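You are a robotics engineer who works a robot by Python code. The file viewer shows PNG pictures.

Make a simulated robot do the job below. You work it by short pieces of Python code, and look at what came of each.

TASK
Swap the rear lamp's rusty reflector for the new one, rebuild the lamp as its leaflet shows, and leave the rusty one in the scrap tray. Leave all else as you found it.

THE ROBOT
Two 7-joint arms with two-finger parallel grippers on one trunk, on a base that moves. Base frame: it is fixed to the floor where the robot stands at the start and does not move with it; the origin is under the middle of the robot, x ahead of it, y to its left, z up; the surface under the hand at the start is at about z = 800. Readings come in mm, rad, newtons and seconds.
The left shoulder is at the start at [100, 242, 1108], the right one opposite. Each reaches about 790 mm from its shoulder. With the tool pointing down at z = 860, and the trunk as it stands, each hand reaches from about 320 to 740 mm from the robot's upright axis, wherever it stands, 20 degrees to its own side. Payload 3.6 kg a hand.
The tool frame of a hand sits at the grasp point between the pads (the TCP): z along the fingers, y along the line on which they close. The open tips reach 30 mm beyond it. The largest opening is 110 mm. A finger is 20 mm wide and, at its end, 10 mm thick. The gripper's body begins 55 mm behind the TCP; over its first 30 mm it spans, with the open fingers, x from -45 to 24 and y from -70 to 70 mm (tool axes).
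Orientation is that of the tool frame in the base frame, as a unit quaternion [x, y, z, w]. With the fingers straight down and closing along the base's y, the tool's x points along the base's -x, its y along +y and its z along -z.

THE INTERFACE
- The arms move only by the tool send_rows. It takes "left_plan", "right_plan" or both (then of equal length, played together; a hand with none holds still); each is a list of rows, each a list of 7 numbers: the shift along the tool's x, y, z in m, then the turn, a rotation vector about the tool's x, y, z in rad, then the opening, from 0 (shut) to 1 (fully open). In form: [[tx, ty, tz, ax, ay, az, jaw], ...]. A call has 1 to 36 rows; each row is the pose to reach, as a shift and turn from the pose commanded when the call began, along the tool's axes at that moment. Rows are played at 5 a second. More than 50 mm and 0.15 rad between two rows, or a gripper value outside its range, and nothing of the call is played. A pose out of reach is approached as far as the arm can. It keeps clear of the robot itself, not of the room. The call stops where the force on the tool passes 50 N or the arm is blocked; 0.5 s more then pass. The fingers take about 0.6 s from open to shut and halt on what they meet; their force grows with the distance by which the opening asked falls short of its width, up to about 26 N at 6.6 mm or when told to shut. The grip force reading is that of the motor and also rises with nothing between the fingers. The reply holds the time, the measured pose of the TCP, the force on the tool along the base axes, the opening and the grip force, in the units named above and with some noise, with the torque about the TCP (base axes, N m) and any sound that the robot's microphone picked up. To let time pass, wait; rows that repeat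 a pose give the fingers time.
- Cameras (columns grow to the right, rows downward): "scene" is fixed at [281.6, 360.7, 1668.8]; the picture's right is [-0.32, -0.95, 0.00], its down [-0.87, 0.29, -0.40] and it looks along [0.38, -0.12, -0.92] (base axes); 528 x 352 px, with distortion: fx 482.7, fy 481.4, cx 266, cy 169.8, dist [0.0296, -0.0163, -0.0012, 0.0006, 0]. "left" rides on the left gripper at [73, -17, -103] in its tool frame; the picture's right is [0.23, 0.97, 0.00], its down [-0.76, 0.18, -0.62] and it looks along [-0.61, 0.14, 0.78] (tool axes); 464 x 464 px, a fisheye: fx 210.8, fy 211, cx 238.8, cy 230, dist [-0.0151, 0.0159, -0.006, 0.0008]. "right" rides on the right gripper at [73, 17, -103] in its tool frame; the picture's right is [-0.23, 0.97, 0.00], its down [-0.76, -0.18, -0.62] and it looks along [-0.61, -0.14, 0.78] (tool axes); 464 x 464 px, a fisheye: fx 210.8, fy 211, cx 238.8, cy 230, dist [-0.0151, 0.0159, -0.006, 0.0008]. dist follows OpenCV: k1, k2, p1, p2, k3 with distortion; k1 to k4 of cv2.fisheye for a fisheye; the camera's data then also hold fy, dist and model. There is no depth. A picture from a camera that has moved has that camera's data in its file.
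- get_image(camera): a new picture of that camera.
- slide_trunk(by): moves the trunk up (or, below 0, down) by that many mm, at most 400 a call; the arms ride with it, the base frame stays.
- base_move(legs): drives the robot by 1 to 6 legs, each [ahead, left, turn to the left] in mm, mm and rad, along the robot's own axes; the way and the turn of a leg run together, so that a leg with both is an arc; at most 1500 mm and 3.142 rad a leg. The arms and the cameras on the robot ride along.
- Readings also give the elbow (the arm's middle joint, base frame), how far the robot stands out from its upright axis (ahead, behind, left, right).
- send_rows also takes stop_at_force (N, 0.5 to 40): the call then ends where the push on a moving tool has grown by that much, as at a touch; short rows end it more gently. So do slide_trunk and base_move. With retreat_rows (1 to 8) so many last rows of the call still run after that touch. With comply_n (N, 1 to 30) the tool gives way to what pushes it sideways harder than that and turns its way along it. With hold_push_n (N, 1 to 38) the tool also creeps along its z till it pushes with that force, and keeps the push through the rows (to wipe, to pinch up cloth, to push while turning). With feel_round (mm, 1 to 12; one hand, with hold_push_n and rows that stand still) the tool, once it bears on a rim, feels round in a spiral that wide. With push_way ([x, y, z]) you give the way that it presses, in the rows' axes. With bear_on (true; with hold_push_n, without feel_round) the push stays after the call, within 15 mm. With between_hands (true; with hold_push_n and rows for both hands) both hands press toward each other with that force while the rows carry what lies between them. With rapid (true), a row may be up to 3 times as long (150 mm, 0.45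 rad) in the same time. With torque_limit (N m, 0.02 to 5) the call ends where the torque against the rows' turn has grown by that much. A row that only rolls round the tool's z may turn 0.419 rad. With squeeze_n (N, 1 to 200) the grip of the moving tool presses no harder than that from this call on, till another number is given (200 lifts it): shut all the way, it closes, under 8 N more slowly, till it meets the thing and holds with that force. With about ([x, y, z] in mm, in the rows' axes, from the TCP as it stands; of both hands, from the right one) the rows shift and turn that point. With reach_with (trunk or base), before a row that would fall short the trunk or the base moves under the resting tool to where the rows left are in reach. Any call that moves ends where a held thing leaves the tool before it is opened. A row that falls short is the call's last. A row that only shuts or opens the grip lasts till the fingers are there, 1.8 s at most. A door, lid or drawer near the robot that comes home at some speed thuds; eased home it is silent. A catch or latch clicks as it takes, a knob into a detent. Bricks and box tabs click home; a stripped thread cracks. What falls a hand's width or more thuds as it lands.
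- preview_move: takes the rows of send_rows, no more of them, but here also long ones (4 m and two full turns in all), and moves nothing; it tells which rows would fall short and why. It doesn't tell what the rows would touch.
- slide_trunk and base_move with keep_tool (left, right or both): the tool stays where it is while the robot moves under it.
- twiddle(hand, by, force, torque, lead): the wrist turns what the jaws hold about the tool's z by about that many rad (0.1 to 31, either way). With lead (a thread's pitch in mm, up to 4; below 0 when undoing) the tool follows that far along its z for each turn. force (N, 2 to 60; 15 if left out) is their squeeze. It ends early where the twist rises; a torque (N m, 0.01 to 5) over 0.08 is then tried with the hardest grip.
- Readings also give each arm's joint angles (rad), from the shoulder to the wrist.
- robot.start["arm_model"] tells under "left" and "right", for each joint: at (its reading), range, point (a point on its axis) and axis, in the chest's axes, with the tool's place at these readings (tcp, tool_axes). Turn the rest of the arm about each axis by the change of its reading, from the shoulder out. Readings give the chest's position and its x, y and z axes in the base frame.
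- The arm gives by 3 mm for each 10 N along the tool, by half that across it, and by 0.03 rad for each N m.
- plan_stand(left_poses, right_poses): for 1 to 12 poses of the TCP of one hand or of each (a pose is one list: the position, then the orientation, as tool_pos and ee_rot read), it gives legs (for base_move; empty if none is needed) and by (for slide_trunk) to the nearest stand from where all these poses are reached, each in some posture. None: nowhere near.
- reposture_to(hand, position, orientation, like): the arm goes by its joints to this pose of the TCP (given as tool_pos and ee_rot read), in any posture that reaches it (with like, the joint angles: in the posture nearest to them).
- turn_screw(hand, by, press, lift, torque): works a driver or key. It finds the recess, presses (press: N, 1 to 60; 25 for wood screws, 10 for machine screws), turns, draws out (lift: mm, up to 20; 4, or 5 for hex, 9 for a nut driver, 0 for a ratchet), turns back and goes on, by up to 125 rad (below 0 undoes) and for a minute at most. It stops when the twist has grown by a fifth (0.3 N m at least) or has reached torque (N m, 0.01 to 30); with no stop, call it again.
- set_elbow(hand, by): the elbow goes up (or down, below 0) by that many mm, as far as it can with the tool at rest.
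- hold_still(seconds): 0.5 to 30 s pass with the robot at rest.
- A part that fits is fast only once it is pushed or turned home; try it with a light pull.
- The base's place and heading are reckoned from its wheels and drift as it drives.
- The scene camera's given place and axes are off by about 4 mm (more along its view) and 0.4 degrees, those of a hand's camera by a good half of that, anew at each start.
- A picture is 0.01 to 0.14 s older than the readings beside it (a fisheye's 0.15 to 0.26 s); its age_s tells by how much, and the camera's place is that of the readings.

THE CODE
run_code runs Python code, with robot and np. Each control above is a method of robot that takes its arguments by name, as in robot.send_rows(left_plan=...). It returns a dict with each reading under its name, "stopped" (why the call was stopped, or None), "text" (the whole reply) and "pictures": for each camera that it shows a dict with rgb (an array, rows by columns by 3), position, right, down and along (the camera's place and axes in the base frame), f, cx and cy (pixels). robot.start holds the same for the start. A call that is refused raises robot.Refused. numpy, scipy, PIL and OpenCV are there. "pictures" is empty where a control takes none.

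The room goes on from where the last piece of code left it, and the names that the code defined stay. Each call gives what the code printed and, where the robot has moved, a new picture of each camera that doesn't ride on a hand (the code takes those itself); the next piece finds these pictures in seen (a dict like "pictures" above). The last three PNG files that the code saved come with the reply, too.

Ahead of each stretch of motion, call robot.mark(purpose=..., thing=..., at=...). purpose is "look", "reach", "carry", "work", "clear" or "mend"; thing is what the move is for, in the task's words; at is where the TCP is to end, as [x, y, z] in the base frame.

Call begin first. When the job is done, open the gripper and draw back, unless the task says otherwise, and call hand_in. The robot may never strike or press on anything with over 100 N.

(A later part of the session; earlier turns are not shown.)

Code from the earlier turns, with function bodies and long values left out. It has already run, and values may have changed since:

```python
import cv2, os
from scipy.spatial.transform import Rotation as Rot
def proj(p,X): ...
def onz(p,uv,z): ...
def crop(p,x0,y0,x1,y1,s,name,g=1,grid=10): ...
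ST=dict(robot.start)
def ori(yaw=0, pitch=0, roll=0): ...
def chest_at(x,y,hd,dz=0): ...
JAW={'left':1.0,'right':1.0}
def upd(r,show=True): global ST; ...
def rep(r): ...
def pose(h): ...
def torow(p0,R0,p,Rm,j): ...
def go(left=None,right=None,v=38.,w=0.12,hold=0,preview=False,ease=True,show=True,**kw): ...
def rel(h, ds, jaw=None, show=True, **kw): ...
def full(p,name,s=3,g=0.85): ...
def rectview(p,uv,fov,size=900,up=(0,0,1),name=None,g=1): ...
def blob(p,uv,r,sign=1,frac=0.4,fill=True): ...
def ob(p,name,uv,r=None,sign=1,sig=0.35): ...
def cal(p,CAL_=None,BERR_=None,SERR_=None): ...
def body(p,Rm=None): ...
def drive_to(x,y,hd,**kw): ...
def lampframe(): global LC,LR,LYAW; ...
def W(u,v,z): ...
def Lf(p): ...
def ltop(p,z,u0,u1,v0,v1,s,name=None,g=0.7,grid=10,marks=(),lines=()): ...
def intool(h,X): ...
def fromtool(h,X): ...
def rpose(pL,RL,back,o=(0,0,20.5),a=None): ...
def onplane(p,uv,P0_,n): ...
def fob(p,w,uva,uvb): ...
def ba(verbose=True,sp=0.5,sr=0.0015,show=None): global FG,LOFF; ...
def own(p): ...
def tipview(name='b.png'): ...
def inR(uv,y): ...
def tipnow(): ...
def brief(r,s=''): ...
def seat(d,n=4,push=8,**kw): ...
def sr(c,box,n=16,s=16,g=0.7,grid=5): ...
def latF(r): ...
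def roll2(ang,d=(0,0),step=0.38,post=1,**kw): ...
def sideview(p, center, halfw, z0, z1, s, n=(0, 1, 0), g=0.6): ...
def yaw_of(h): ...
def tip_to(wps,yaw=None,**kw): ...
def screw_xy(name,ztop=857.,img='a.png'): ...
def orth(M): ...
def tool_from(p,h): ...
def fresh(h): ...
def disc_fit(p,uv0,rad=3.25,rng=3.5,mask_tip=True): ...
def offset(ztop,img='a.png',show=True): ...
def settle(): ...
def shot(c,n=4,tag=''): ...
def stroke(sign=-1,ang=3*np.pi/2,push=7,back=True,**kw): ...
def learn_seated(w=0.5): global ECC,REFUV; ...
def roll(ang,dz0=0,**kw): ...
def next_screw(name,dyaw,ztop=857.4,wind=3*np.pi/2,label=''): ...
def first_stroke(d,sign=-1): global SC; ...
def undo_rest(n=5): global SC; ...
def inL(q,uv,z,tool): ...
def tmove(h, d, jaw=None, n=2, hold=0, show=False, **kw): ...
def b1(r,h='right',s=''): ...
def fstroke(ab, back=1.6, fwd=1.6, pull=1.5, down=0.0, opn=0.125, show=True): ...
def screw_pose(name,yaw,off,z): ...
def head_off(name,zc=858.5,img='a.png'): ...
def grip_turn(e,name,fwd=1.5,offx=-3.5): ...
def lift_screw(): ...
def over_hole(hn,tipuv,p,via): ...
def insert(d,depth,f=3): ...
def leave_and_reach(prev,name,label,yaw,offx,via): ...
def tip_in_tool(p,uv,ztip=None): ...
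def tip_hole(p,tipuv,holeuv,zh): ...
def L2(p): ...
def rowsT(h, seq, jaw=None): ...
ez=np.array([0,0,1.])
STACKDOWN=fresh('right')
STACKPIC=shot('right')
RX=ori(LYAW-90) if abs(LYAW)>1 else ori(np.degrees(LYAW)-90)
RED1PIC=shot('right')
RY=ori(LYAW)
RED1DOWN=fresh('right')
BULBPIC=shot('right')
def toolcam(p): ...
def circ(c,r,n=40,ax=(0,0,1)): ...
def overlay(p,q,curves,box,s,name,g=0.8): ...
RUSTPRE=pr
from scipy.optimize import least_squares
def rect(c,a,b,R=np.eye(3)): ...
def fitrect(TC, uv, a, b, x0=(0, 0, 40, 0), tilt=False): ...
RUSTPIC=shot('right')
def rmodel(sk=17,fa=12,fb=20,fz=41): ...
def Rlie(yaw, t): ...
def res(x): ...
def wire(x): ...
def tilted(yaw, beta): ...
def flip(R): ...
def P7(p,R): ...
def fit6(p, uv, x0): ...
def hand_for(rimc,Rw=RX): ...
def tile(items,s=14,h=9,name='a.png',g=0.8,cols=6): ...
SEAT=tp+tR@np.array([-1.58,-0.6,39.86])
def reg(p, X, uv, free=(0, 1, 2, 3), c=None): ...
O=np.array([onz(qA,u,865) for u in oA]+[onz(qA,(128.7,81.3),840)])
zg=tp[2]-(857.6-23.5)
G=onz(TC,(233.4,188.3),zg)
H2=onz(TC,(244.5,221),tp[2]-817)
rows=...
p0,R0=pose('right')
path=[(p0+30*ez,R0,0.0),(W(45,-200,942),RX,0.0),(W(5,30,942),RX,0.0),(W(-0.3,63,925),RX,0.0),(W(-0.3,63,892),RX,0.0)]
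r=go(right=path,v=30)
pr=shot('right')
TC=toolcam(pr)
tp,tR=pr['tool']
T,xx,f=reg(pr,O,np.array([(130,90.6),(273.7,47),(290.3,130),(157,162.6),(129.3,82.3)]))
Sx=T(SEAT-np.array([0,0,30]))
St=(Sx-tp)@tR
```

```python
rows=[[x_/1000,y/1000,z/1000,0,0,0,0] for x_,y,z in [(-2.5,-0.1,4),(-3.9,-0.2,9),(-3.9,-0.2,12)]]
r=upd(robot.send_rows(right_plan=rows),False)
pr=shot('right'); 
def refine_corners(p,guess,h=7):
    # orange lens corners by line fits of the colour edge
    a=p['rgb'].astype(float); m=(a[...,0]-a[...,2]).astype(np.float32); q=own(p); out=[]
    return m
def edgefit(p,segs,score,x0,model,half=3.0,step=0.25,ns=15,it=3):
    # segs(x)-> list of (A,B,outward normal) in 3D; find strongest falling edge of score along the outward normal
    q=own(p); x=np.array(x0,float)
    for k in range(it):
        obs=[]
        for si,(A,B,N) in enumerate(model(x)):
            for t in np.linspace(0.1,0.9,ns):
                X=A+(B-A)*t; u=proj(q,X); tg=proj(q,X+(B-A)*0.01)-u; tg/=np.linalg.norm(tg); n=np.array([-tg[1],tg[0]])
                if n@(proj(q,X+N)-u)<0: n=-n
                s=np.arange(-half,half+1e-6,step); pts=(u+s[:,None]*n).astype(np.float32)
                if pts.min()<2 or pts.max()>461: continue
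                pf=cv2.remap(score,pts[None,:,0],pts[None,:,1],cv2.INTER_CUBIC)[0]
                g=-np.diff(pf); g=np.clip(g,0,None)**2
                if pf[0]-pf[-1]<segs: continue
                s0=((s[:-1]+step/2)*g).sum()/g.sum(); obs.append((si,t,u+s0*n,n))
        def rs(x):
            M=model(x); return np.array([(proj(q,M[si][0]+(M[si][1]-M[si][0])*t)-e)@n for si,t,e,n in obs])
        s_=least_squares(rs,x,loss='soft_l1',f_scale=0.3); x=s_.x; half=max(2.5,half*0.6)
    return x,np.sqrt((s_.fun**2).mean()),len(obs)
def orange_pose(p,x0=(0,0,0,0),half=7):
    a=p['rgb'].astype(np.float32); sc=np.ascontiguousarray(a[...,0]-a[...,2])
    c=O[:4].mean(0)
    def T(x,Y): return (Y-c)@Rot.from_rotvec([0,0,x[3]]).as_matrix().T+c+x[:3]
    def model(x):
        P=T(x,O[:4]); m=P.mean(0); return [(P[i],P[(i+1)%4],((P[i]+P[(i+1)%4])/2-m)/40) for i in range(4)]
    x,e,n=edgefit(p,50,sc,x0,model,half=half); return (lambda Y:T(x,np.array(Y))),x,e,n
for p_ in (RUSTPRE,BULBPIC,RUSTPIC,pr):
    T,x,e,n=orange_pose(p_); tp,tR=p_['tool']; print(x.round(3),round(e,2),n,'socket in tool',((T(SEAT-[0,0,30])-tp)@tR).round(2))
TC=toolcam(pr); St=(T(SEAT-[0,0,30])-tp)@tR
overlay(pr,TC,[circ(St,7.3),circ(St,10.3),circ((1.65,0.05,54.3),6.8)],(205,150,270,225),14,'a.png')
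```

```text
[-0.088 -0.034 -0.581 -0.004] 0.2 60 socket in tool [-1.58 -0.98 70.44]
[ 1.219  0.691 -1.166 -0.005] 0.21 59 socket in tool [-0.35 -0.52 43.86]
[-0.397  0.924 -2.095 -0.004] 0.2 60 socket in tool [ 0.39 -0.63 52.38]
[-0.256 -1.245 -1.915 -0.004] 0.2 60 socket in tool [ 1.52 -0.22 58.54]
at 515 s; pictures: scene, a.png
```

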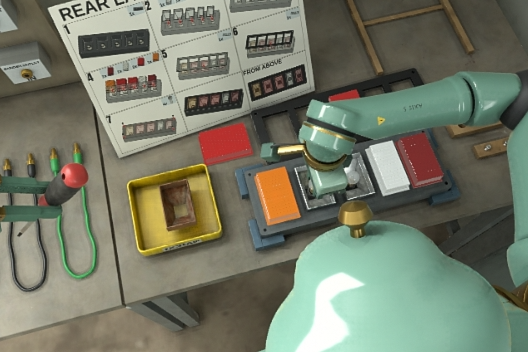

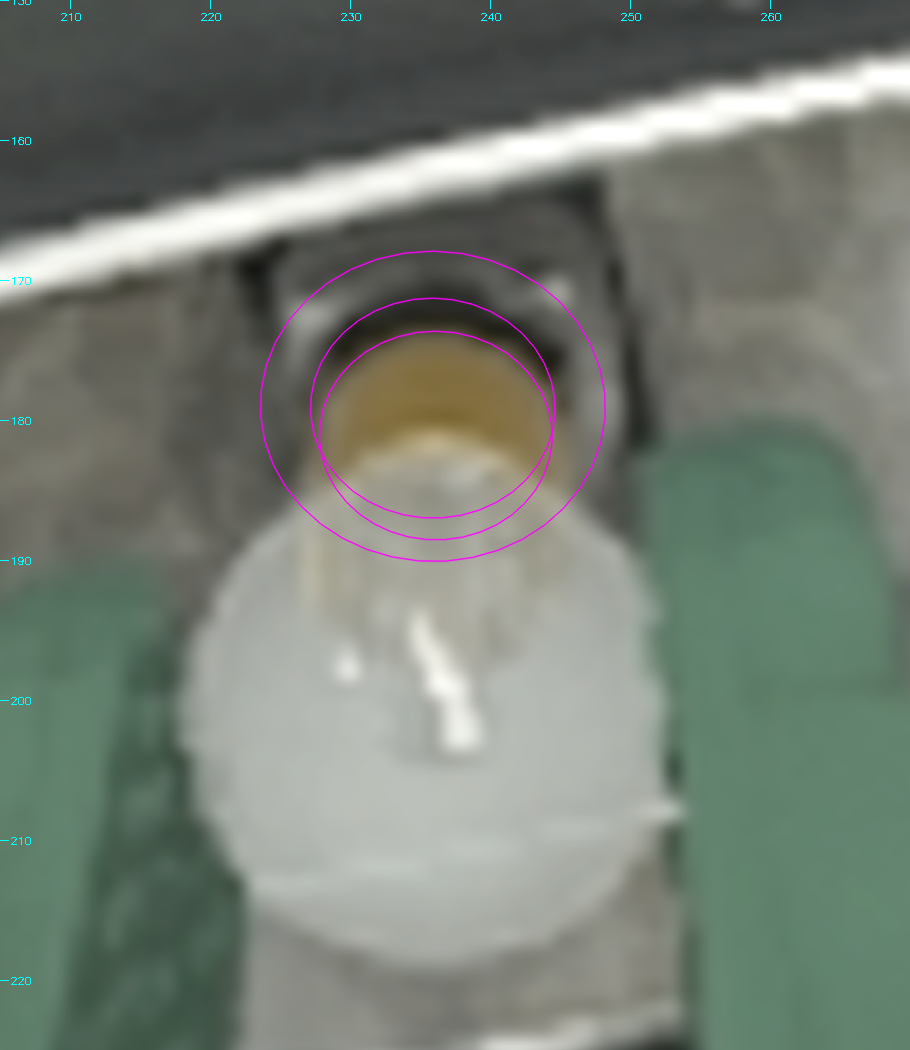

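```python
robot.mark(purpose='work',thing='bulb',at=(fresh('right')[0]-15.3*ez).round(1).tolist())
rows=[[0.1/1000,0.15/1000,z/1000,0,0,0,0] for z in (3,5,7,9,11,13,14.5,16,17.5,19)]
r=upd(robot.send_rows(right_plan=rows,stop_at_force=11.0))
pr=shot('right'); T,x,e,n=orange_pose(pr); tp,tR=pr['tool']; print(x.round(3),round(e,2),n,'socket in tool',((T(SEAT-[0,0,30])-tp)@tR).round(2),ST['right_mean force'])
crop(pr,170,130,310,270,7,'a.png',g=0.8)
```

```text
stopped: None t 517.6
  left [586.9, 585.1, 1050.1] F [0.2, 0.6, -1.2] T [0.04, 0.0, 0.02] w 26.4 25.1 q [1.12, 1.17, -0.43, 1.81, 2.8, -2.05, -0.2] elb [348.7, 800.4, 1042.5]
  right [554.2, 171.5, 865.3] F [0.5, 2.2, 9.8] T [0.02, -0.04, -0.01] w 23.5 17.2 q [1.64, 0.59, -1.56, 2.07, -2.34, 1.9, -0.63] elb [498.9, -113.1, 1060.6]
  > right joints allow a turn about the tool's z of: [4.014, -2.618]
  > heard: snap
[-1.583 -2.206 -1.099 -0.006] 0.2 58 socket in tool [ 0.84 -0.29 43.71] [-0.32, 1.82, 9.12]
at 518 s; pictures: scene, a.png
```

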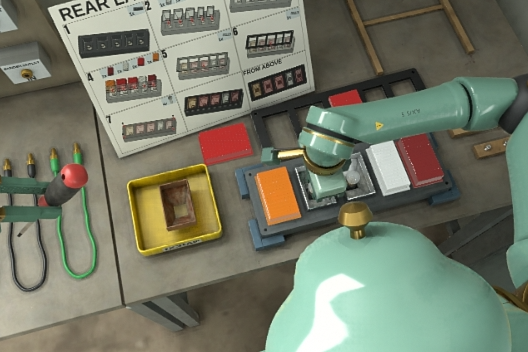

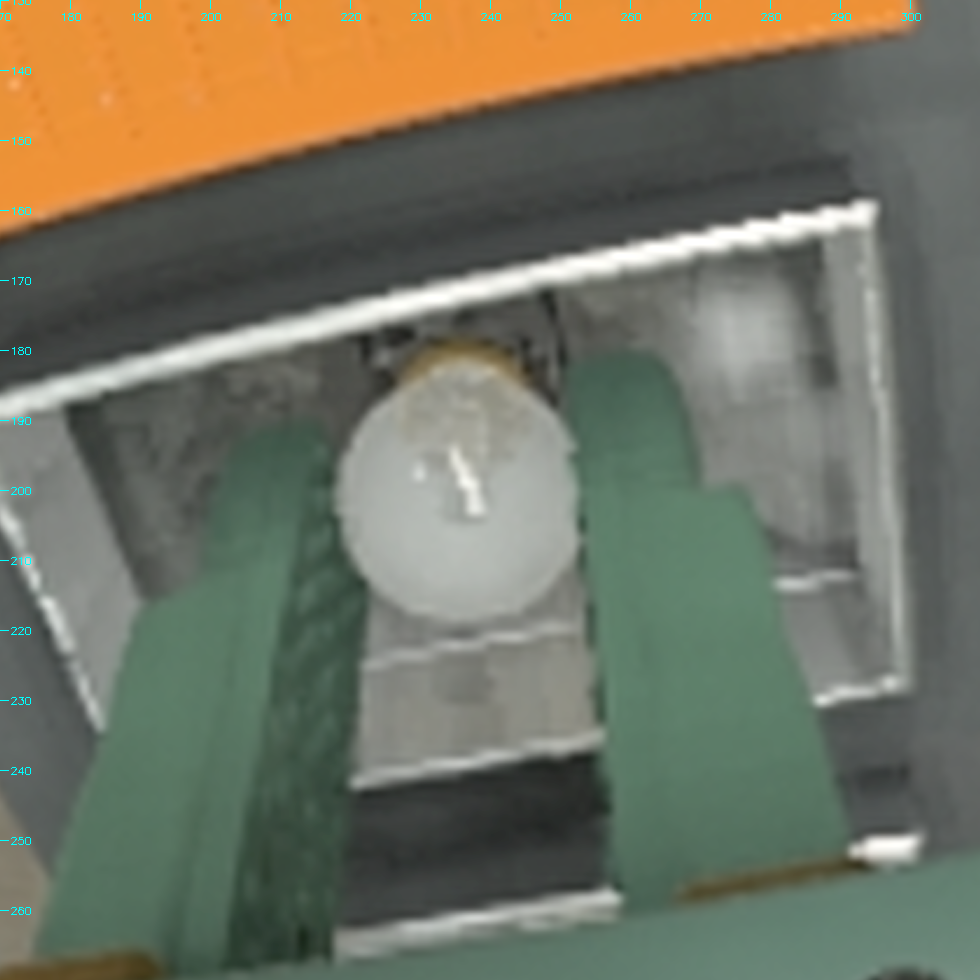

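```python
r=rel('right',[1.5*ez,3.0*ez,3.0*ez,3.0*ez]); print(r.get('right_mean force'))
r=robot.hold_still(seconds=0.5); upd(r,False); print(r['right_mean force'])
```

```text
stopped: None t 519.0
  left [587.1, 584.7, 1050.2] F [-0.2, 0.0, -1.1] T [0.02, 0.01, -0.01] w 26.4 25.5 q [1.12, 1.17, -0.43, 1.81, 2.8, -2.05, -0.2] elb [351.2, 804.8, 1039.3]
  right [554.3, 171.6, 865.3] F [-0.9, -0.2, 5.0] T [-0.03, -0.1, -0.02] w 23.5 17.4 q [1.64, 0.58, -1.56, 2.07, -2.34, 1.91, -0.63] elb [500.2, -112.9, 1059.8]
  > right joints allow a turn about the tool's z of: [4.014, -2.618]
[-1.2, 0.31, 4.51]
[-0.76, -0.06, 4.1]
at 520 s; pictures: scene
```

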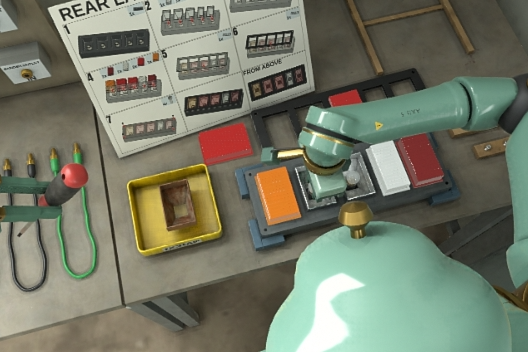

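```python
r=rel('right',[1.3*ez,2.6*ez,2.6*ez,2.6*ez],show=False); print(r.get('right_mean force'),r['right_tool_pos'],'heard' in r['text'])
fz=r['right_mean force'][2]
if fz>-1.2:
    d=min(1.5,(fz+1.8)/2.2); r=rel('right',[d*ez,d*ez,d*ez,d*ez],show=False); print(d,r.get('right_mean force'),r['right_tool_pos'],'heard' in r['text'])
pr=shot('right'); T,x,e,n=orange_pose(pr); tp,tR=pr['tool']; print('socket in tool',((T(SEAT-[0,0,30])-tp)@tR).round(2),ST['right_mean force'])
crop(pr,170,130,310,270,7,'a.png',g=0.8)
```

```text
[-1.05, 0.33, -4.38] [554.6, 171.6, 865.3] False
socket in tool [ 0.96 -0.34 43.93] [-0.76, 0.12, -5.28]
at 521 s; pictures: scene, a.png
```

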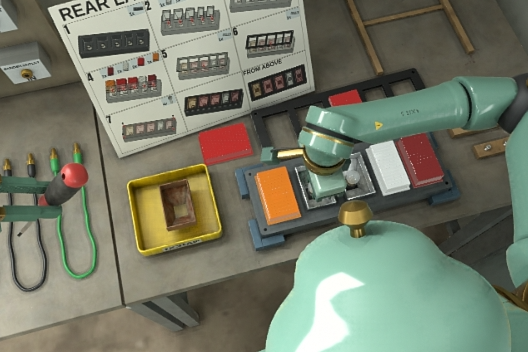

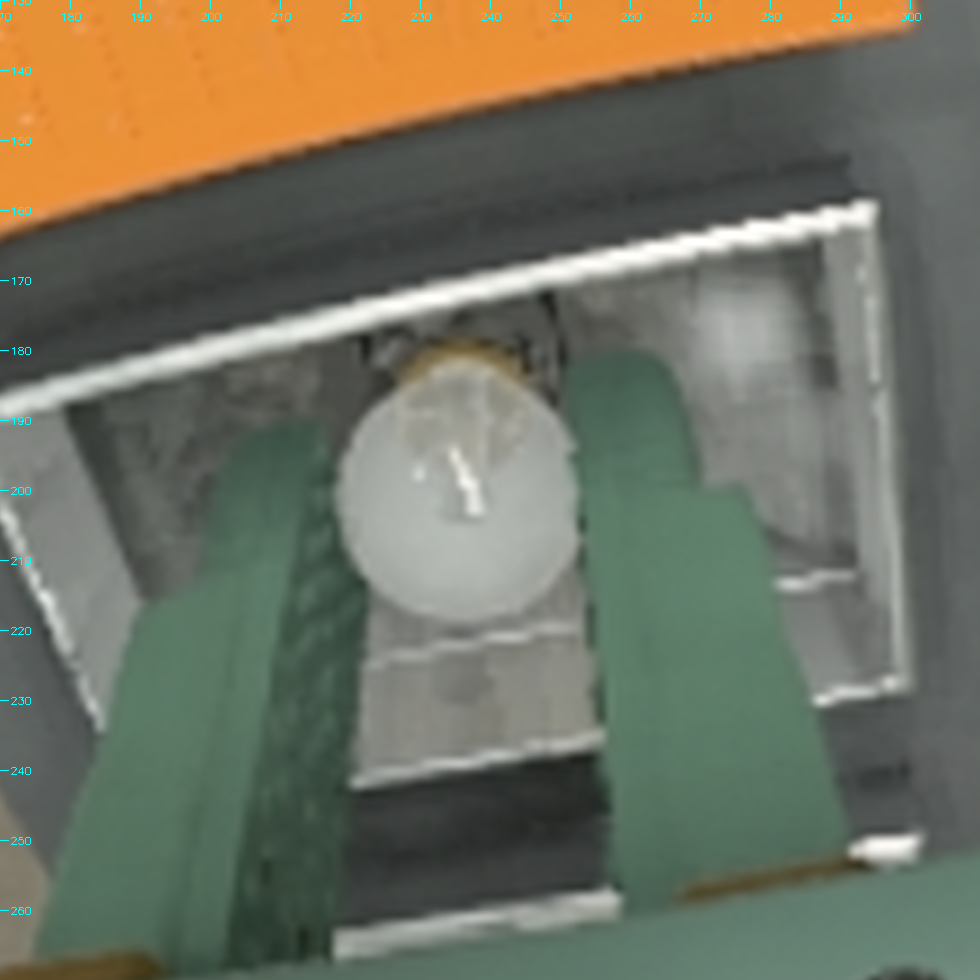

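```python
robot.mark(purpose='clear',thing='bulb',at=(fresh('right')[0]+30*ez).round(1).tolist())
rows=rowsT('right',[(-1.5*ez,0),(-1.5*ez,0),(-1.5*ez,0)]); rows[0][6]=0; rows[1][6]=0.32; rows[2][6]=0.32
r=upd(robot.send_rows(right_plan=rows),False); JAW['right']=0.32; print('heard' in r['text'])
p0,R0=pose('right'); PL1=RED1DOWN[0]*[1,1,0]+np.array([0.3,-1.0,0])
robot.mark(purpose='reach',thing='left red lens',at=(PL1+838*ez).round(1).tolist())
path=[(p0+32*ez,R0,0.34),(W(50,110,918),ori(LYAW-60),0.7),(W(130,190,900),ori(LYAW-8),0.93),(PL1+878*ez,RY,0.93),(PL1+862*ez,RY,0.93)]
r=go(right=path,v=36)
pr=shot('right'); ps=shot('scene'); crop(pr,130,90,340,270,5,'a.png',g=0.8); crop(ps,260,130,380,230,9,'s.png',g=0.8)
```

```text
False
stopped: None t 526.0
  left [587.2, 585.2, 1051.1] F [0.7, 0.0, -0.8] T [0.02, -0.01, -0.02] w 26.4 25.3 q [1.12, 1.17, -0.43, 1.81, 2.8, -2.05, -0.2] elb [350.9, 802.2, 1040.9]
  right [706.2, 299.8, 861.6] F [-0.5, 1.0, 0.1] T [-0.01, 0.0, 0.01] w 102.4 0.0 q [1.79, -0.02, -1.76, 1.04, -2.0, 1.69, -2.54] elb [540.1, 65.5, 1095.9]
  > right joints allow a turn about the tool's z of: [5.76, -0.349]
at 527 s; pictures: scene, a.png, s.png
```

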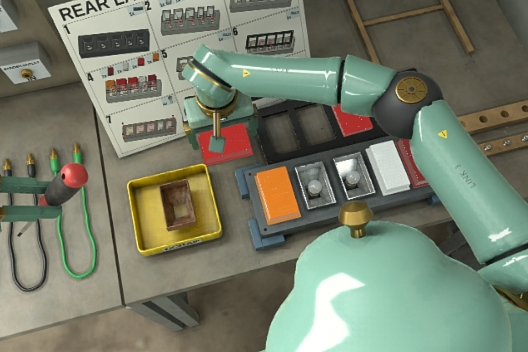

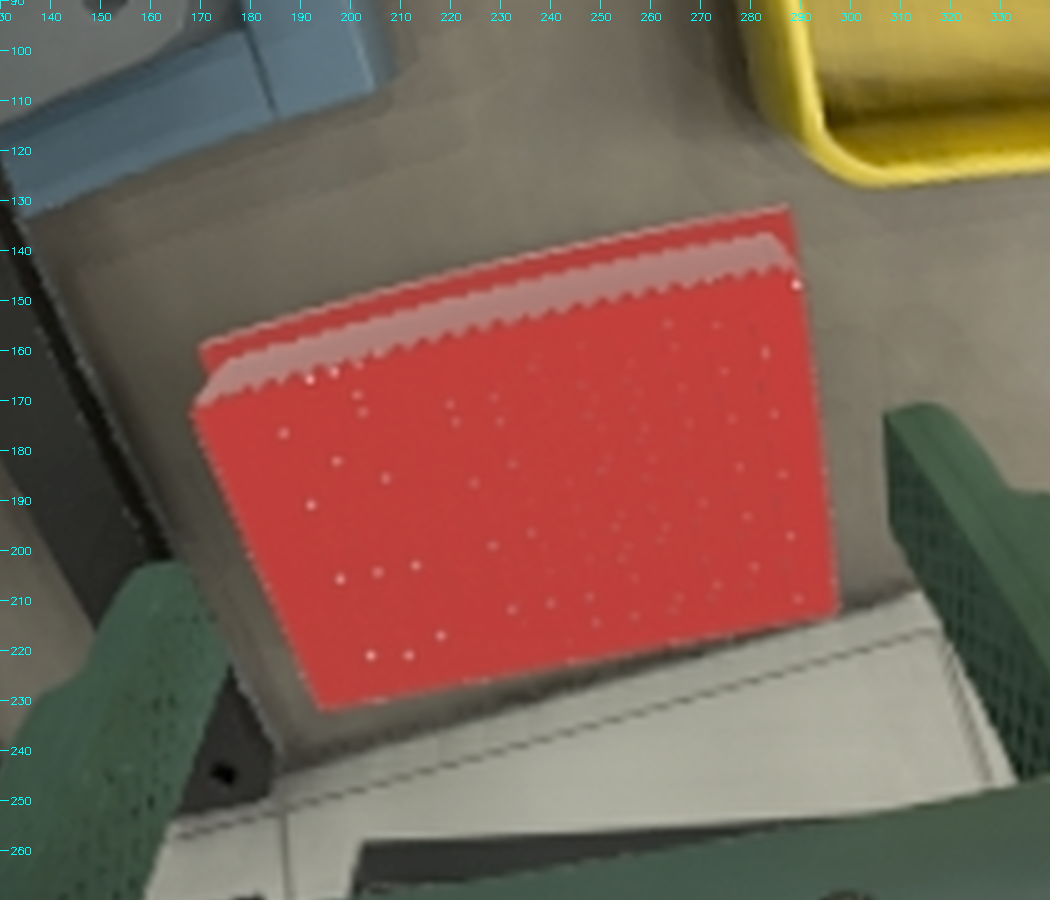

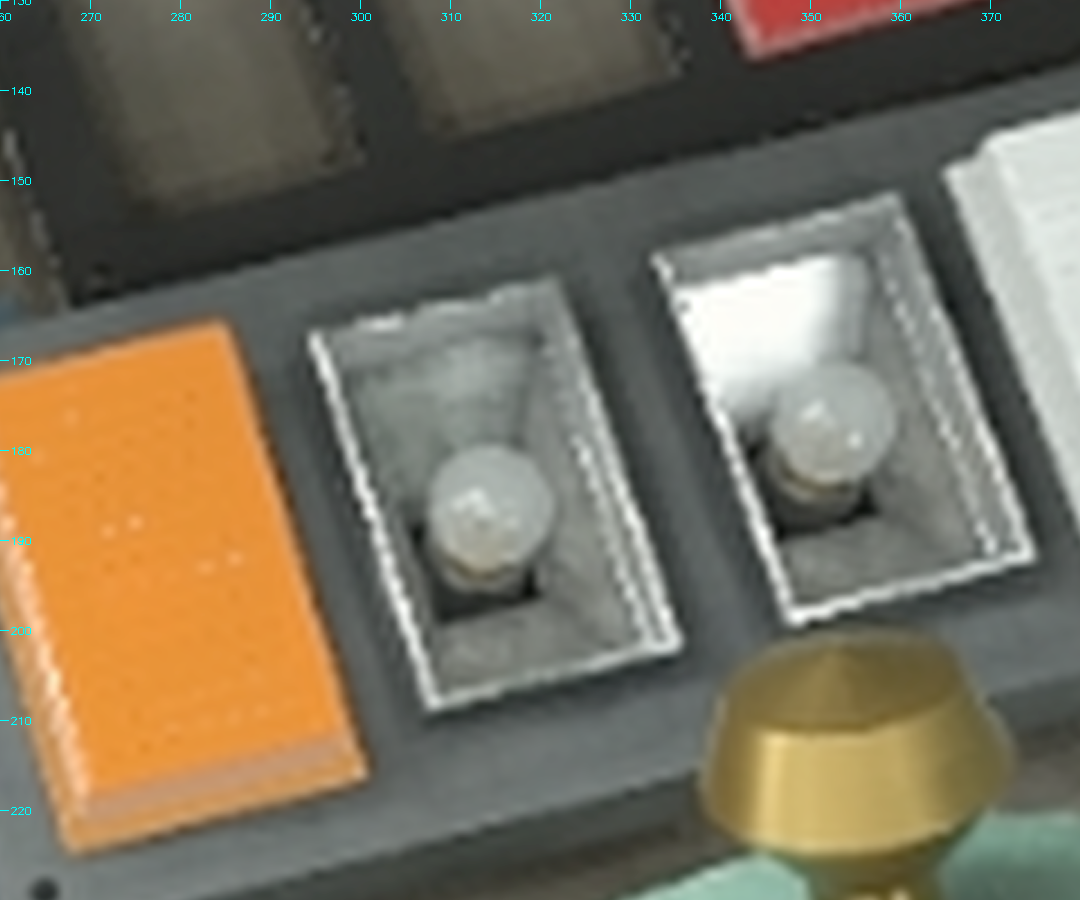

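```python
def lens_in_tool(p,x0=(0,0,15,0),a=30.0,b=44.75,half=5):
    # edges: far (-x) side, both ends of the top; flange edge on the +x side
    im=p['rgb'].astype(np.float32); sc=np.ascontiguousarray(im[...,0]-im[...,1]); tp,tR=p['tool']
    def model(x):
        R=Rot.from_rotvec([0,0,x[3]]).as_matrix(); P=rect(x[:3],a,b,R); F=rect(x[:3]+np.array([0,0,22.5]),a+5,b,R)
        w=lambda X:tp+tR@X; n=lambda v:tR@R@np.array(v,float)
        return [(w(P[1]),w(P[2]),n((0,1,0))),(w(P[2]),w(P[3]),n((-1,0,0))),(w(P[3]),w(P[0]),n((0,-1,0))),(w(F[0]),w(F[1]),n((1,0,0)))]
    x,e,k=edgefit(p,40,sc,x0,model,half=half); return x,round(e,2),k,model
x0_,e,k,m=lens_in_tool(RED1PIC,(0,0,13,0)); print('ref',x0_.round(3),e,k)
overlay(RED1PIC,own(RED1PIC),[np.linspace(A,B,10) for A,B,N in m(x0_)],(140,120,330,270),6,'b.png')
x1_,e,k,m=lens_in_tool(pr,(0,0,37,0)); print('now',x1_.round(3),e,k)
overlay(pr,own(pr),[np.linspace(A,B,10) for A,B,N in m(x1_)],(140,110,330,260),6,'a.png')
LREF=x0_
```

```text
ref [-1.6620e+00  2.1600e-01  1.4546e+01 -1.0000e-03] 0.85 60
now [-1.6650e+00 -6.5000e-02  3.8145e+01  2.0000e-03] 0.88 60
at 527 s; pictures: b.png, a.png
```

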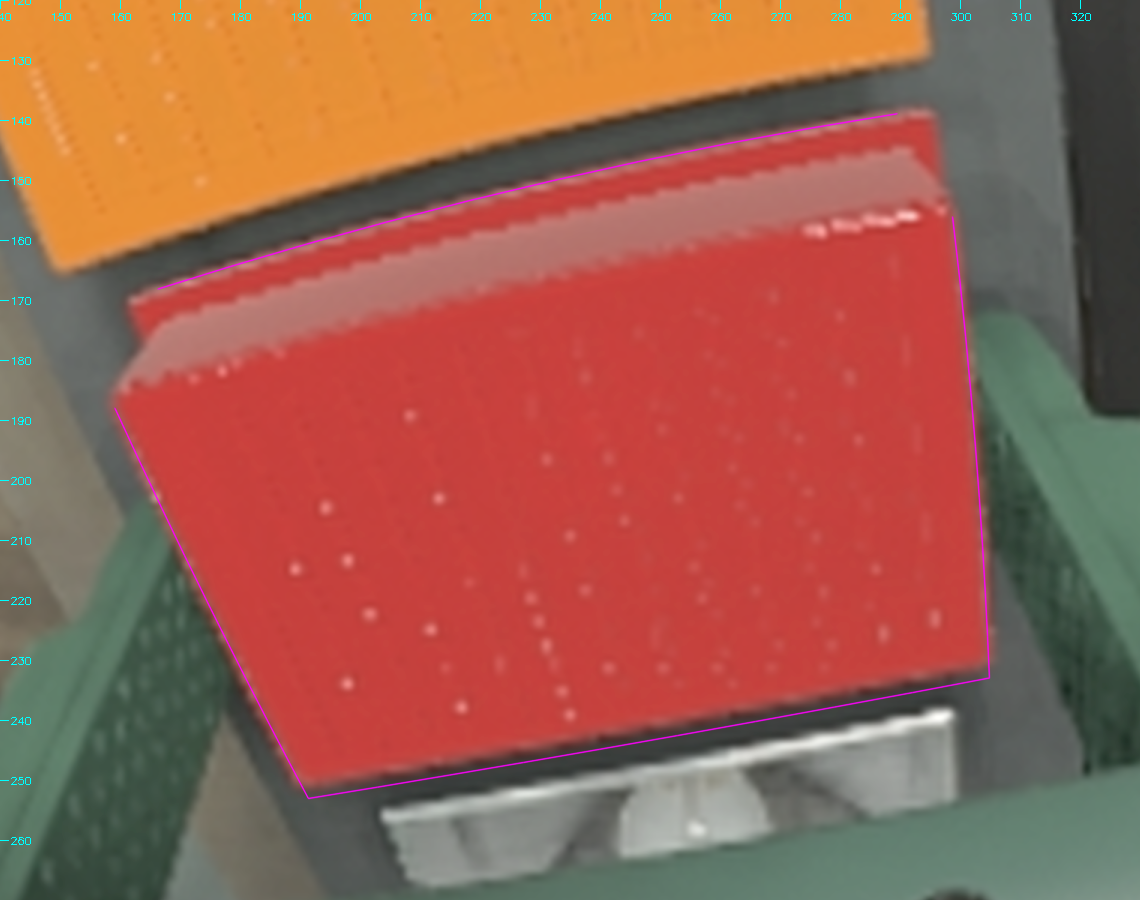

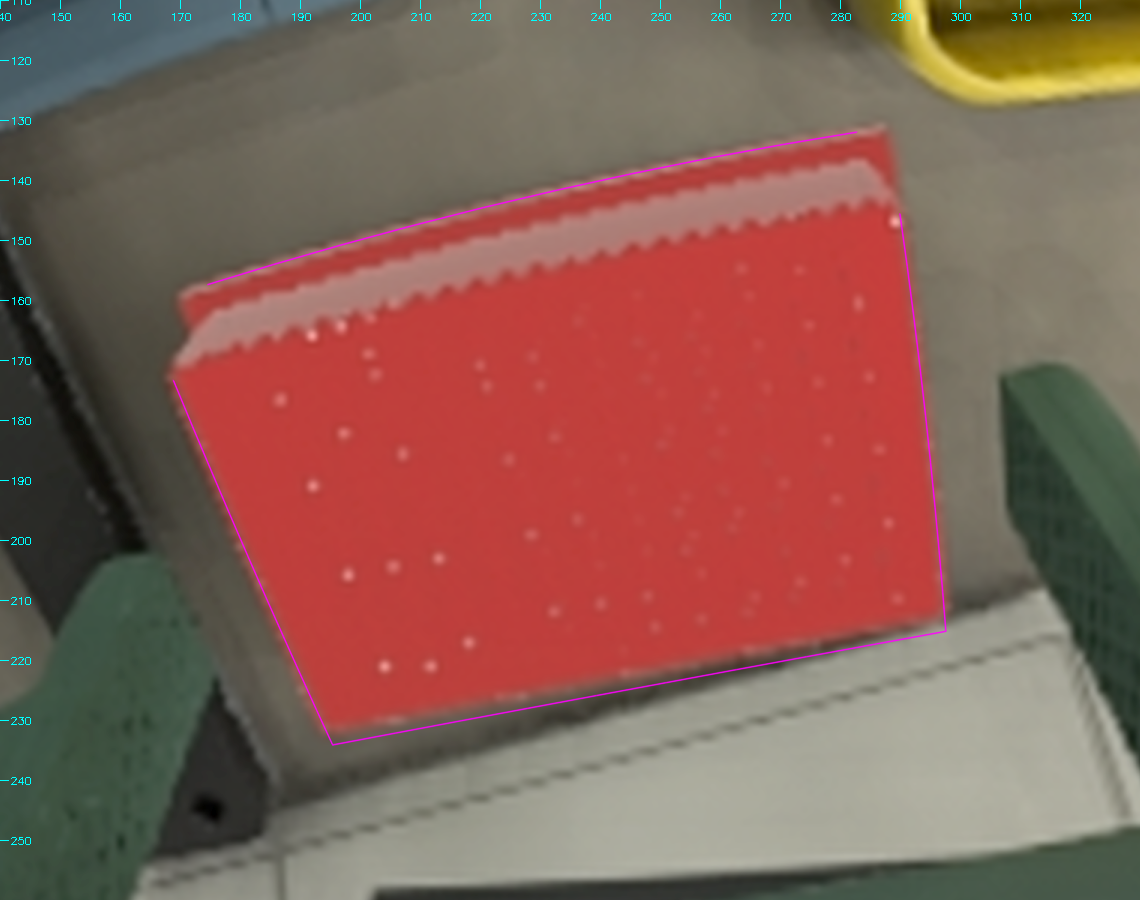

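```python
rows=[[0,-0.25/1000,z/1000,0,0,0.002,j] for z,j in [(7,0.93),(15,0.92),(21,0.91),(23.7,0.91)]]
r=upd(robot.send_rows(right_plan=rows),False); JAW['right']=0.91
r=rel('right',[0*ez,0*ez],jaw=0.0,squeeze_n=200); print(r.get('right_mean force'))
robot.mark(purpose='carry',thing='left red lens',at=W(-0.5,62.5,878).round(1).tolist())
r=rel('right',[3*ez,10*ez,22*ez],show=False)
p0,R0=pose('right')
path=[(p0+28*ez,R0,0.0),(W(115,175,918),ori(LYAW-15),0.0),(W(35,95,925),ori(LYAW-72),0.0),(W(-0.5,62.5,915),RX,0.0),(W(-0.5,62.5,897),RX,0.0)]
r=go(right=path,v=28)
pr=shot('right'); crop(pr,110,20,320,260,4,'r.png',g=0.8)
def seat_err(p,ref,Lnow,Lref):
    # where the held thing is against where it sat, both taken from the orange lens; returns the needed shift in tool axes and turn
    out=[]
    for q_,L in ((ref,Lref),(p,Lnow)):
        T,x,e,n=orange_pose(q_); tp,tR=q_['tool']; c=O[:4].mean(0)
        X=tp+tR@L[:3]; Xr=(X-c-x[:3])@Rot.from_rotvec([0,0,x[3]]).as_matrix()+c
        ey=tR@Rot.from_rotvec([0,0,L[3]]).as_matrix()[:,1]; out.append((Xr,np.arctan2(ey[1],ey[0])-x[3]))
    return out[0][0]-out[1][0],np.degrees(out[0][1]-out[1][1])
Ln,e,k,m=lens_in_tool(pr,LREF); print(Ln.round(3),LREF.round(3)); d,dy=seat_err(pr,RED1PIC,Ln,LREF); print((d@LR).round(2),dy)
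```

```text
stopped: None t 528.6
  left [587.3, 585.1, 1051.1] F [0.0, 0.1, -1.1] T [0.02, 0.02, -0.02] w 26.4 25.5 q [1.12, 1.17, -0.43, 1.81, 2.8, -2.05, -0.2] elb [350.9, 802.2, 1040.9]
  right [707.9, 299.8, 838.5] F [0.0, 0.4, 0.4] T [0.01, -0.02, -0.01] w 89.1 25.7 q [1.74, -0.03, -1.77, 1.01, -2.0, 1.65, -2.54] elb [539.2, 69.6, 1084.5]
  > right joints allow a turn about the tool's z of: [5.76, -0.524]
[0.36, -0.02, 0.34]
stopped: None t 533.7
  left [587.1, 585.0, 1051.3] F [-0.5, 1.0, -1.2] T [0.01, 0.0, -0.02] w 26.4 25.5 q [1.12, 1.17, -0.43, 1.8, 2.8, -2.05, -0.21] elb [347.3, 799.2, 1042.8]
  right [552.2, 174.4, 897.9] F [-0.1, 0.4, 0.0] T [0.0, 0.01, 0.01] w 89.1 25.9 q [1.71, 0.57, -1.53, 2.09, -2.28, 1.95, -0.63] elb [504.3, -110.5, 1084.4]
  > right joints allow a turn about the tool's z of: [4.014, -2.618]
[-1.045  0.152 14.271  0.   ] [-1.6620e+00  2.1600e-01  1.4546e+01 -1.0000e-03]
[  1.64  -3.04 -19.67] -0.22127154952318137
at 534 s; pictures: scene, r.png
```

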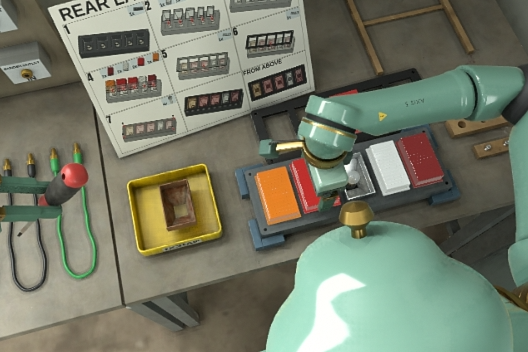

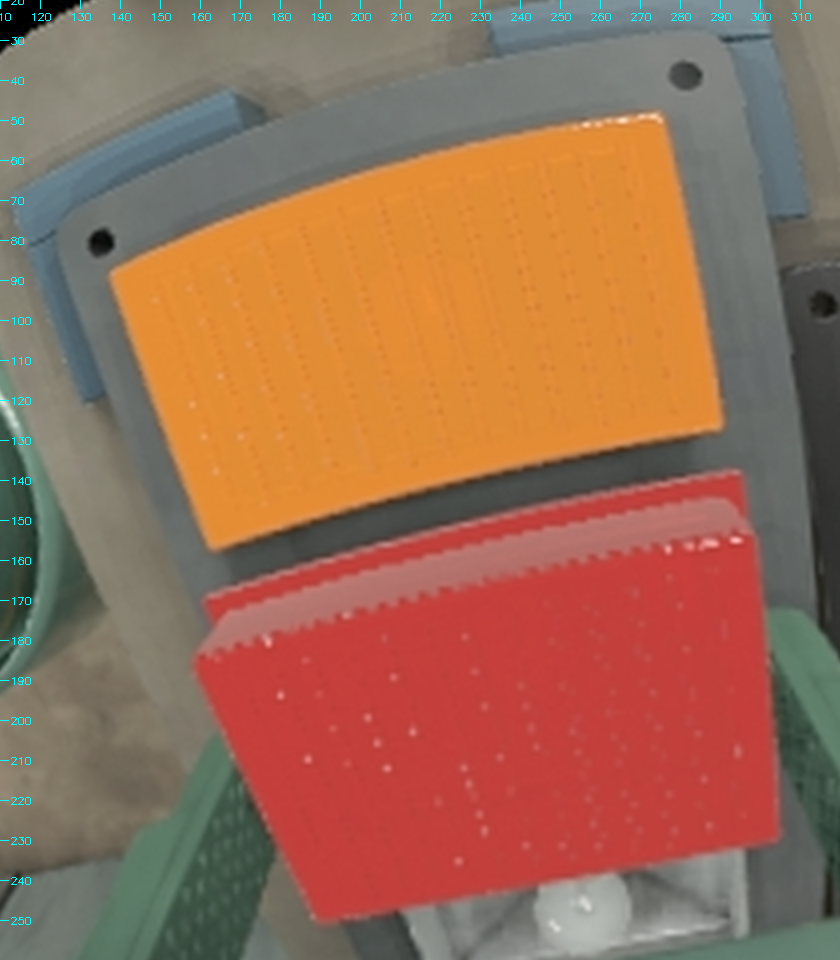

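```python
dd=d*[1,1,0]
r=upd(robot.send_rows(right_plan=rowsT('right',[(0.6*dd-2*ez,dy*0.6),(dd-5*ez,dy)])),False)
pr=shot('right'); d,dy=seat_err(pr,RED1PIC,Ln,LREF); print((d@LR).round(2),dy)
dd=d*[1,1,0]
if np.linalg.norm(dd)<1.6:
    seq=[(dd-1.0*ez,dy)]+[(dd-z*ez,dy) for z in (3,5,7.5,10,12.5,14.5,16,17.5)]
    r=upd(robot.send_rows(right_plan=rowsT('right',seq),stop_at_force=3.5))
    pr=shot('right'); Ln2=lens_in_tool(pr,LREF)[0]; d,dy=seat_err(pr,RED1PIC,Ln2,LREF); print((d@LR).round(2),dy,ST['right_mean force'])
crop(pr,110,20,320,260,4,'r.png',g=0.8)
```

```text
[  0.5   -0.57 -14.47] -0.22728807249071487
stopped: stopped in row 9 (right hand): the force on the tool changed by as much as was asked; the commanded pose now lies on the row's line, as far along as the tool got t 538.2
  left [587.0, 585.1, 1051.3] F [-0.1, -0.3, -0.9] T [0.01, -0.03, -0.03] w 26.4 25.5 q [1.12, 1.17, -0.43, 1.8, 2.8, -2.05, -0.21] elb [347.3, 799.2, 1042.8]
  right [553.0, 171.5, 877.2] F [0.5, 0.4, 1.0] T [0.02, -0.07, 0.01] w 89.1 25.9 q [1.67, 0.58, -1.56, 2.08, -2.31, 1.91, -0.62] elb [499.9, -113.4, 1073.8]
  > right joints allow a turn about the tool's z of: [4.014, -2.618]
  > stopped in row 9 (right hand): the force on the tool changed by as much as was asked; the commanded pose now lies on the row's line, as far along as the tool got
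[0.2  0.89 0.22] 0.17826417374269934 [0.15, 0.12, 0.85]
at 539 s; pictures: scene, r.png
```

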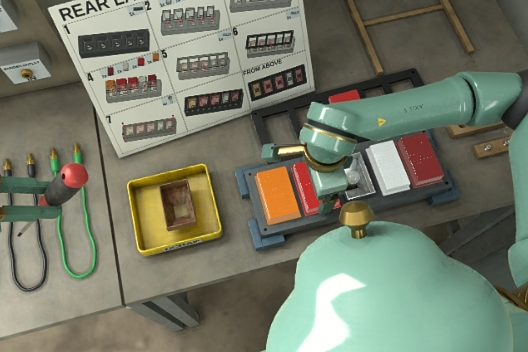

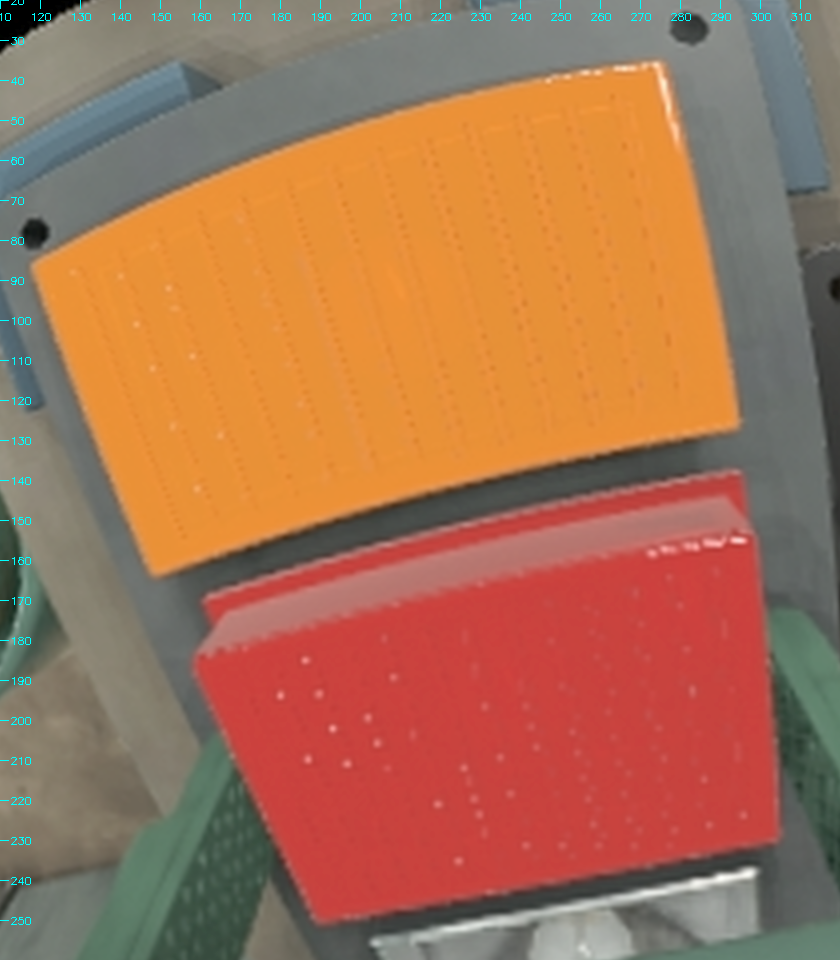

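```python
robot.mark(purpose='work',thing='left red lens',at=fresh('right')[0].round(1).tolist())
dd=d*[1,1,0]*0.9
r=upd(robot.send_rows(right_plan=rowsT('right',[(dd+0.3*ez,0.1),(dd+0.3*ez,0.1),(dd-1.2*ez,0.1),(dd-2.2*ez,0.1),(dd-2.2*ez,0.1),(dd-0.2*ez,0.1)])))
pr=shot('right'); Ln2=lens_in_tool(pr,LREF)[0]; d,dy=seat_err(pr,RED1PIC,Ln2,LREF); print((d@LR).round(2),dy,ST['right_mean force'])
```

```text
stopped: None t 540.0
  left [587.2, 584.9, 1051.0] F [0.3, -0.4, -0.7] T [0.01, -0.01, -0.01] w 26.4 25.7 q [1.12, 1.17, -0.43, 1.8, 2.8, -2.05, -0.21] elb [347.3, 799.2, 1042.8]
  right [552.6, 172.5, 877.2] F [0.2, -0.9, 2.2] T [0.01, -0.09, -0.03] w 89.1 25.8 q [1.67, 0.58, -1.56, 2.08, -2.31, 1.91, -0.62] elb [501.5, -113.9, 1069.0]
  > right joints allow a turn about the tool's z of: [4.014, -2.618]
[ 0.07 -0.47  0.32] 0.24524698244900997 [0.34, -0.33, 2.02]
at 541 s; pictures: scene
```

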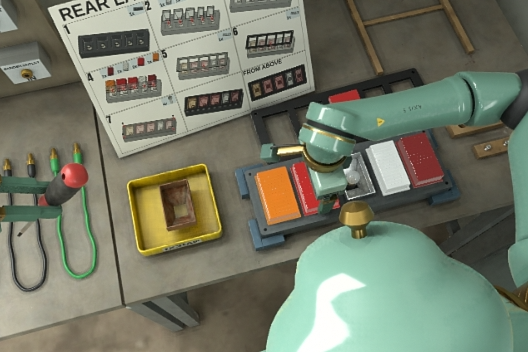

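```python
p0,R0=pose('right')
robot.mark(purpose='clear',thing='left red lens',at=(p0+28*ez).round(1).tolist())
r=rel('right',[0*ez,0*ez],jaw=0.92,show=False)
PS=STACKDOWN[0]+np.array([0.8,-1.0,0]); RS=ori(-91.5)
robot.mark(purpose='reach',thing='middle red lens with gasket and bezel',at=PS.round(1).tolist())
path=[(p0+28*ez,R0,0.92),(W(40,35,915),RX,0.93),(PS+np.array([-12,10,58.]),RS,0.93),(PS+36*ez,RS,0.93),(PS+17*ez,RS,0.93)]
r=go(right=path,v=34)
pr=shot('right'); ps=shot('scene'); full(pr,'r.png',s=2); ltop(ps,865,-70,70,-200,200,4,'s.png',grid=20)
def lens2_in_tool(p,x0,a=29.3,b=44.75,half=5):
    im=p['rgb'].astype(np.float32); sc=np.ascontiguousarray(im[...,0]-im[...,1]); tp,tR=p['tool']
    def model(x):
        R=Rot.from_rotvec([0,0,x[3]]).as_matrix(); P=rect(x[:3],a,b,R); F=rect(x[:3]+np.array([0,0,11.5]),a,b,R)
        w=lambda X:tp+tR@X; n=lambda v:tR@R@np.array(v,float)
        return [(w(P[1]),w(P[2]),n((0,1,0))),(w(P[2]),w(P[3]),n((-1,0,0))),(w(P[3]),w(P[0]),n((0,-1,0))),(w(F[0]),w(F[1]),n((1,0,0)))]
    x,e,k=edgefit(p,40,sc,x0,model,half=half); return x,round(e,2),k,model
L2REF,e,k,m=lens2_in_tool(STACKPIC,(-6,0,20,0)); print(L2REF.round(3),e,k)
L2,e,k,m=lens2_in_tool(pr,(-6,0,37,0)); print(L2.round(3),e,k)
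overlay(pr,own(pr),[np.linspace(A,B,10) for A,B,N in m(L2)],(140,110,330,260),6,'a.png')
```

```text
stopped: None t 543.6
  left [587.2, 585.0, 1051.3] F [1.0, -0.1, -1.4] T [-0.02, 0.0, -0.03] w 26.3 25.4 q [1.12, 1.17, -0.43, 1.8, 2.8, -2.05, -0.21] elb [347.3, 799.2, 1042.8]
  right [689.3, 46.7, 860.2] F [-0.3, 0.1, -0.6] T [0.0, 0.0, 0.0] w 101.2 0.1 q [1.72, 0.72, -1.62, 1.57, -2.18, 1.77, -1.24] elb [482.5, -149.9, 1082.8]
  > right joints allow a turn about the tool's z of: [4.538, -1.745]
[-4.5050e+00  2.5800e-01  2.0157e+01  4.0000e-03] 0.22 60
[-5.7970e+00 -6.3700e-01  3.7234e+01  8.0000e-03] 0.11 60
at 544 s; pictures: scene, r.png, s.png, a.png
```

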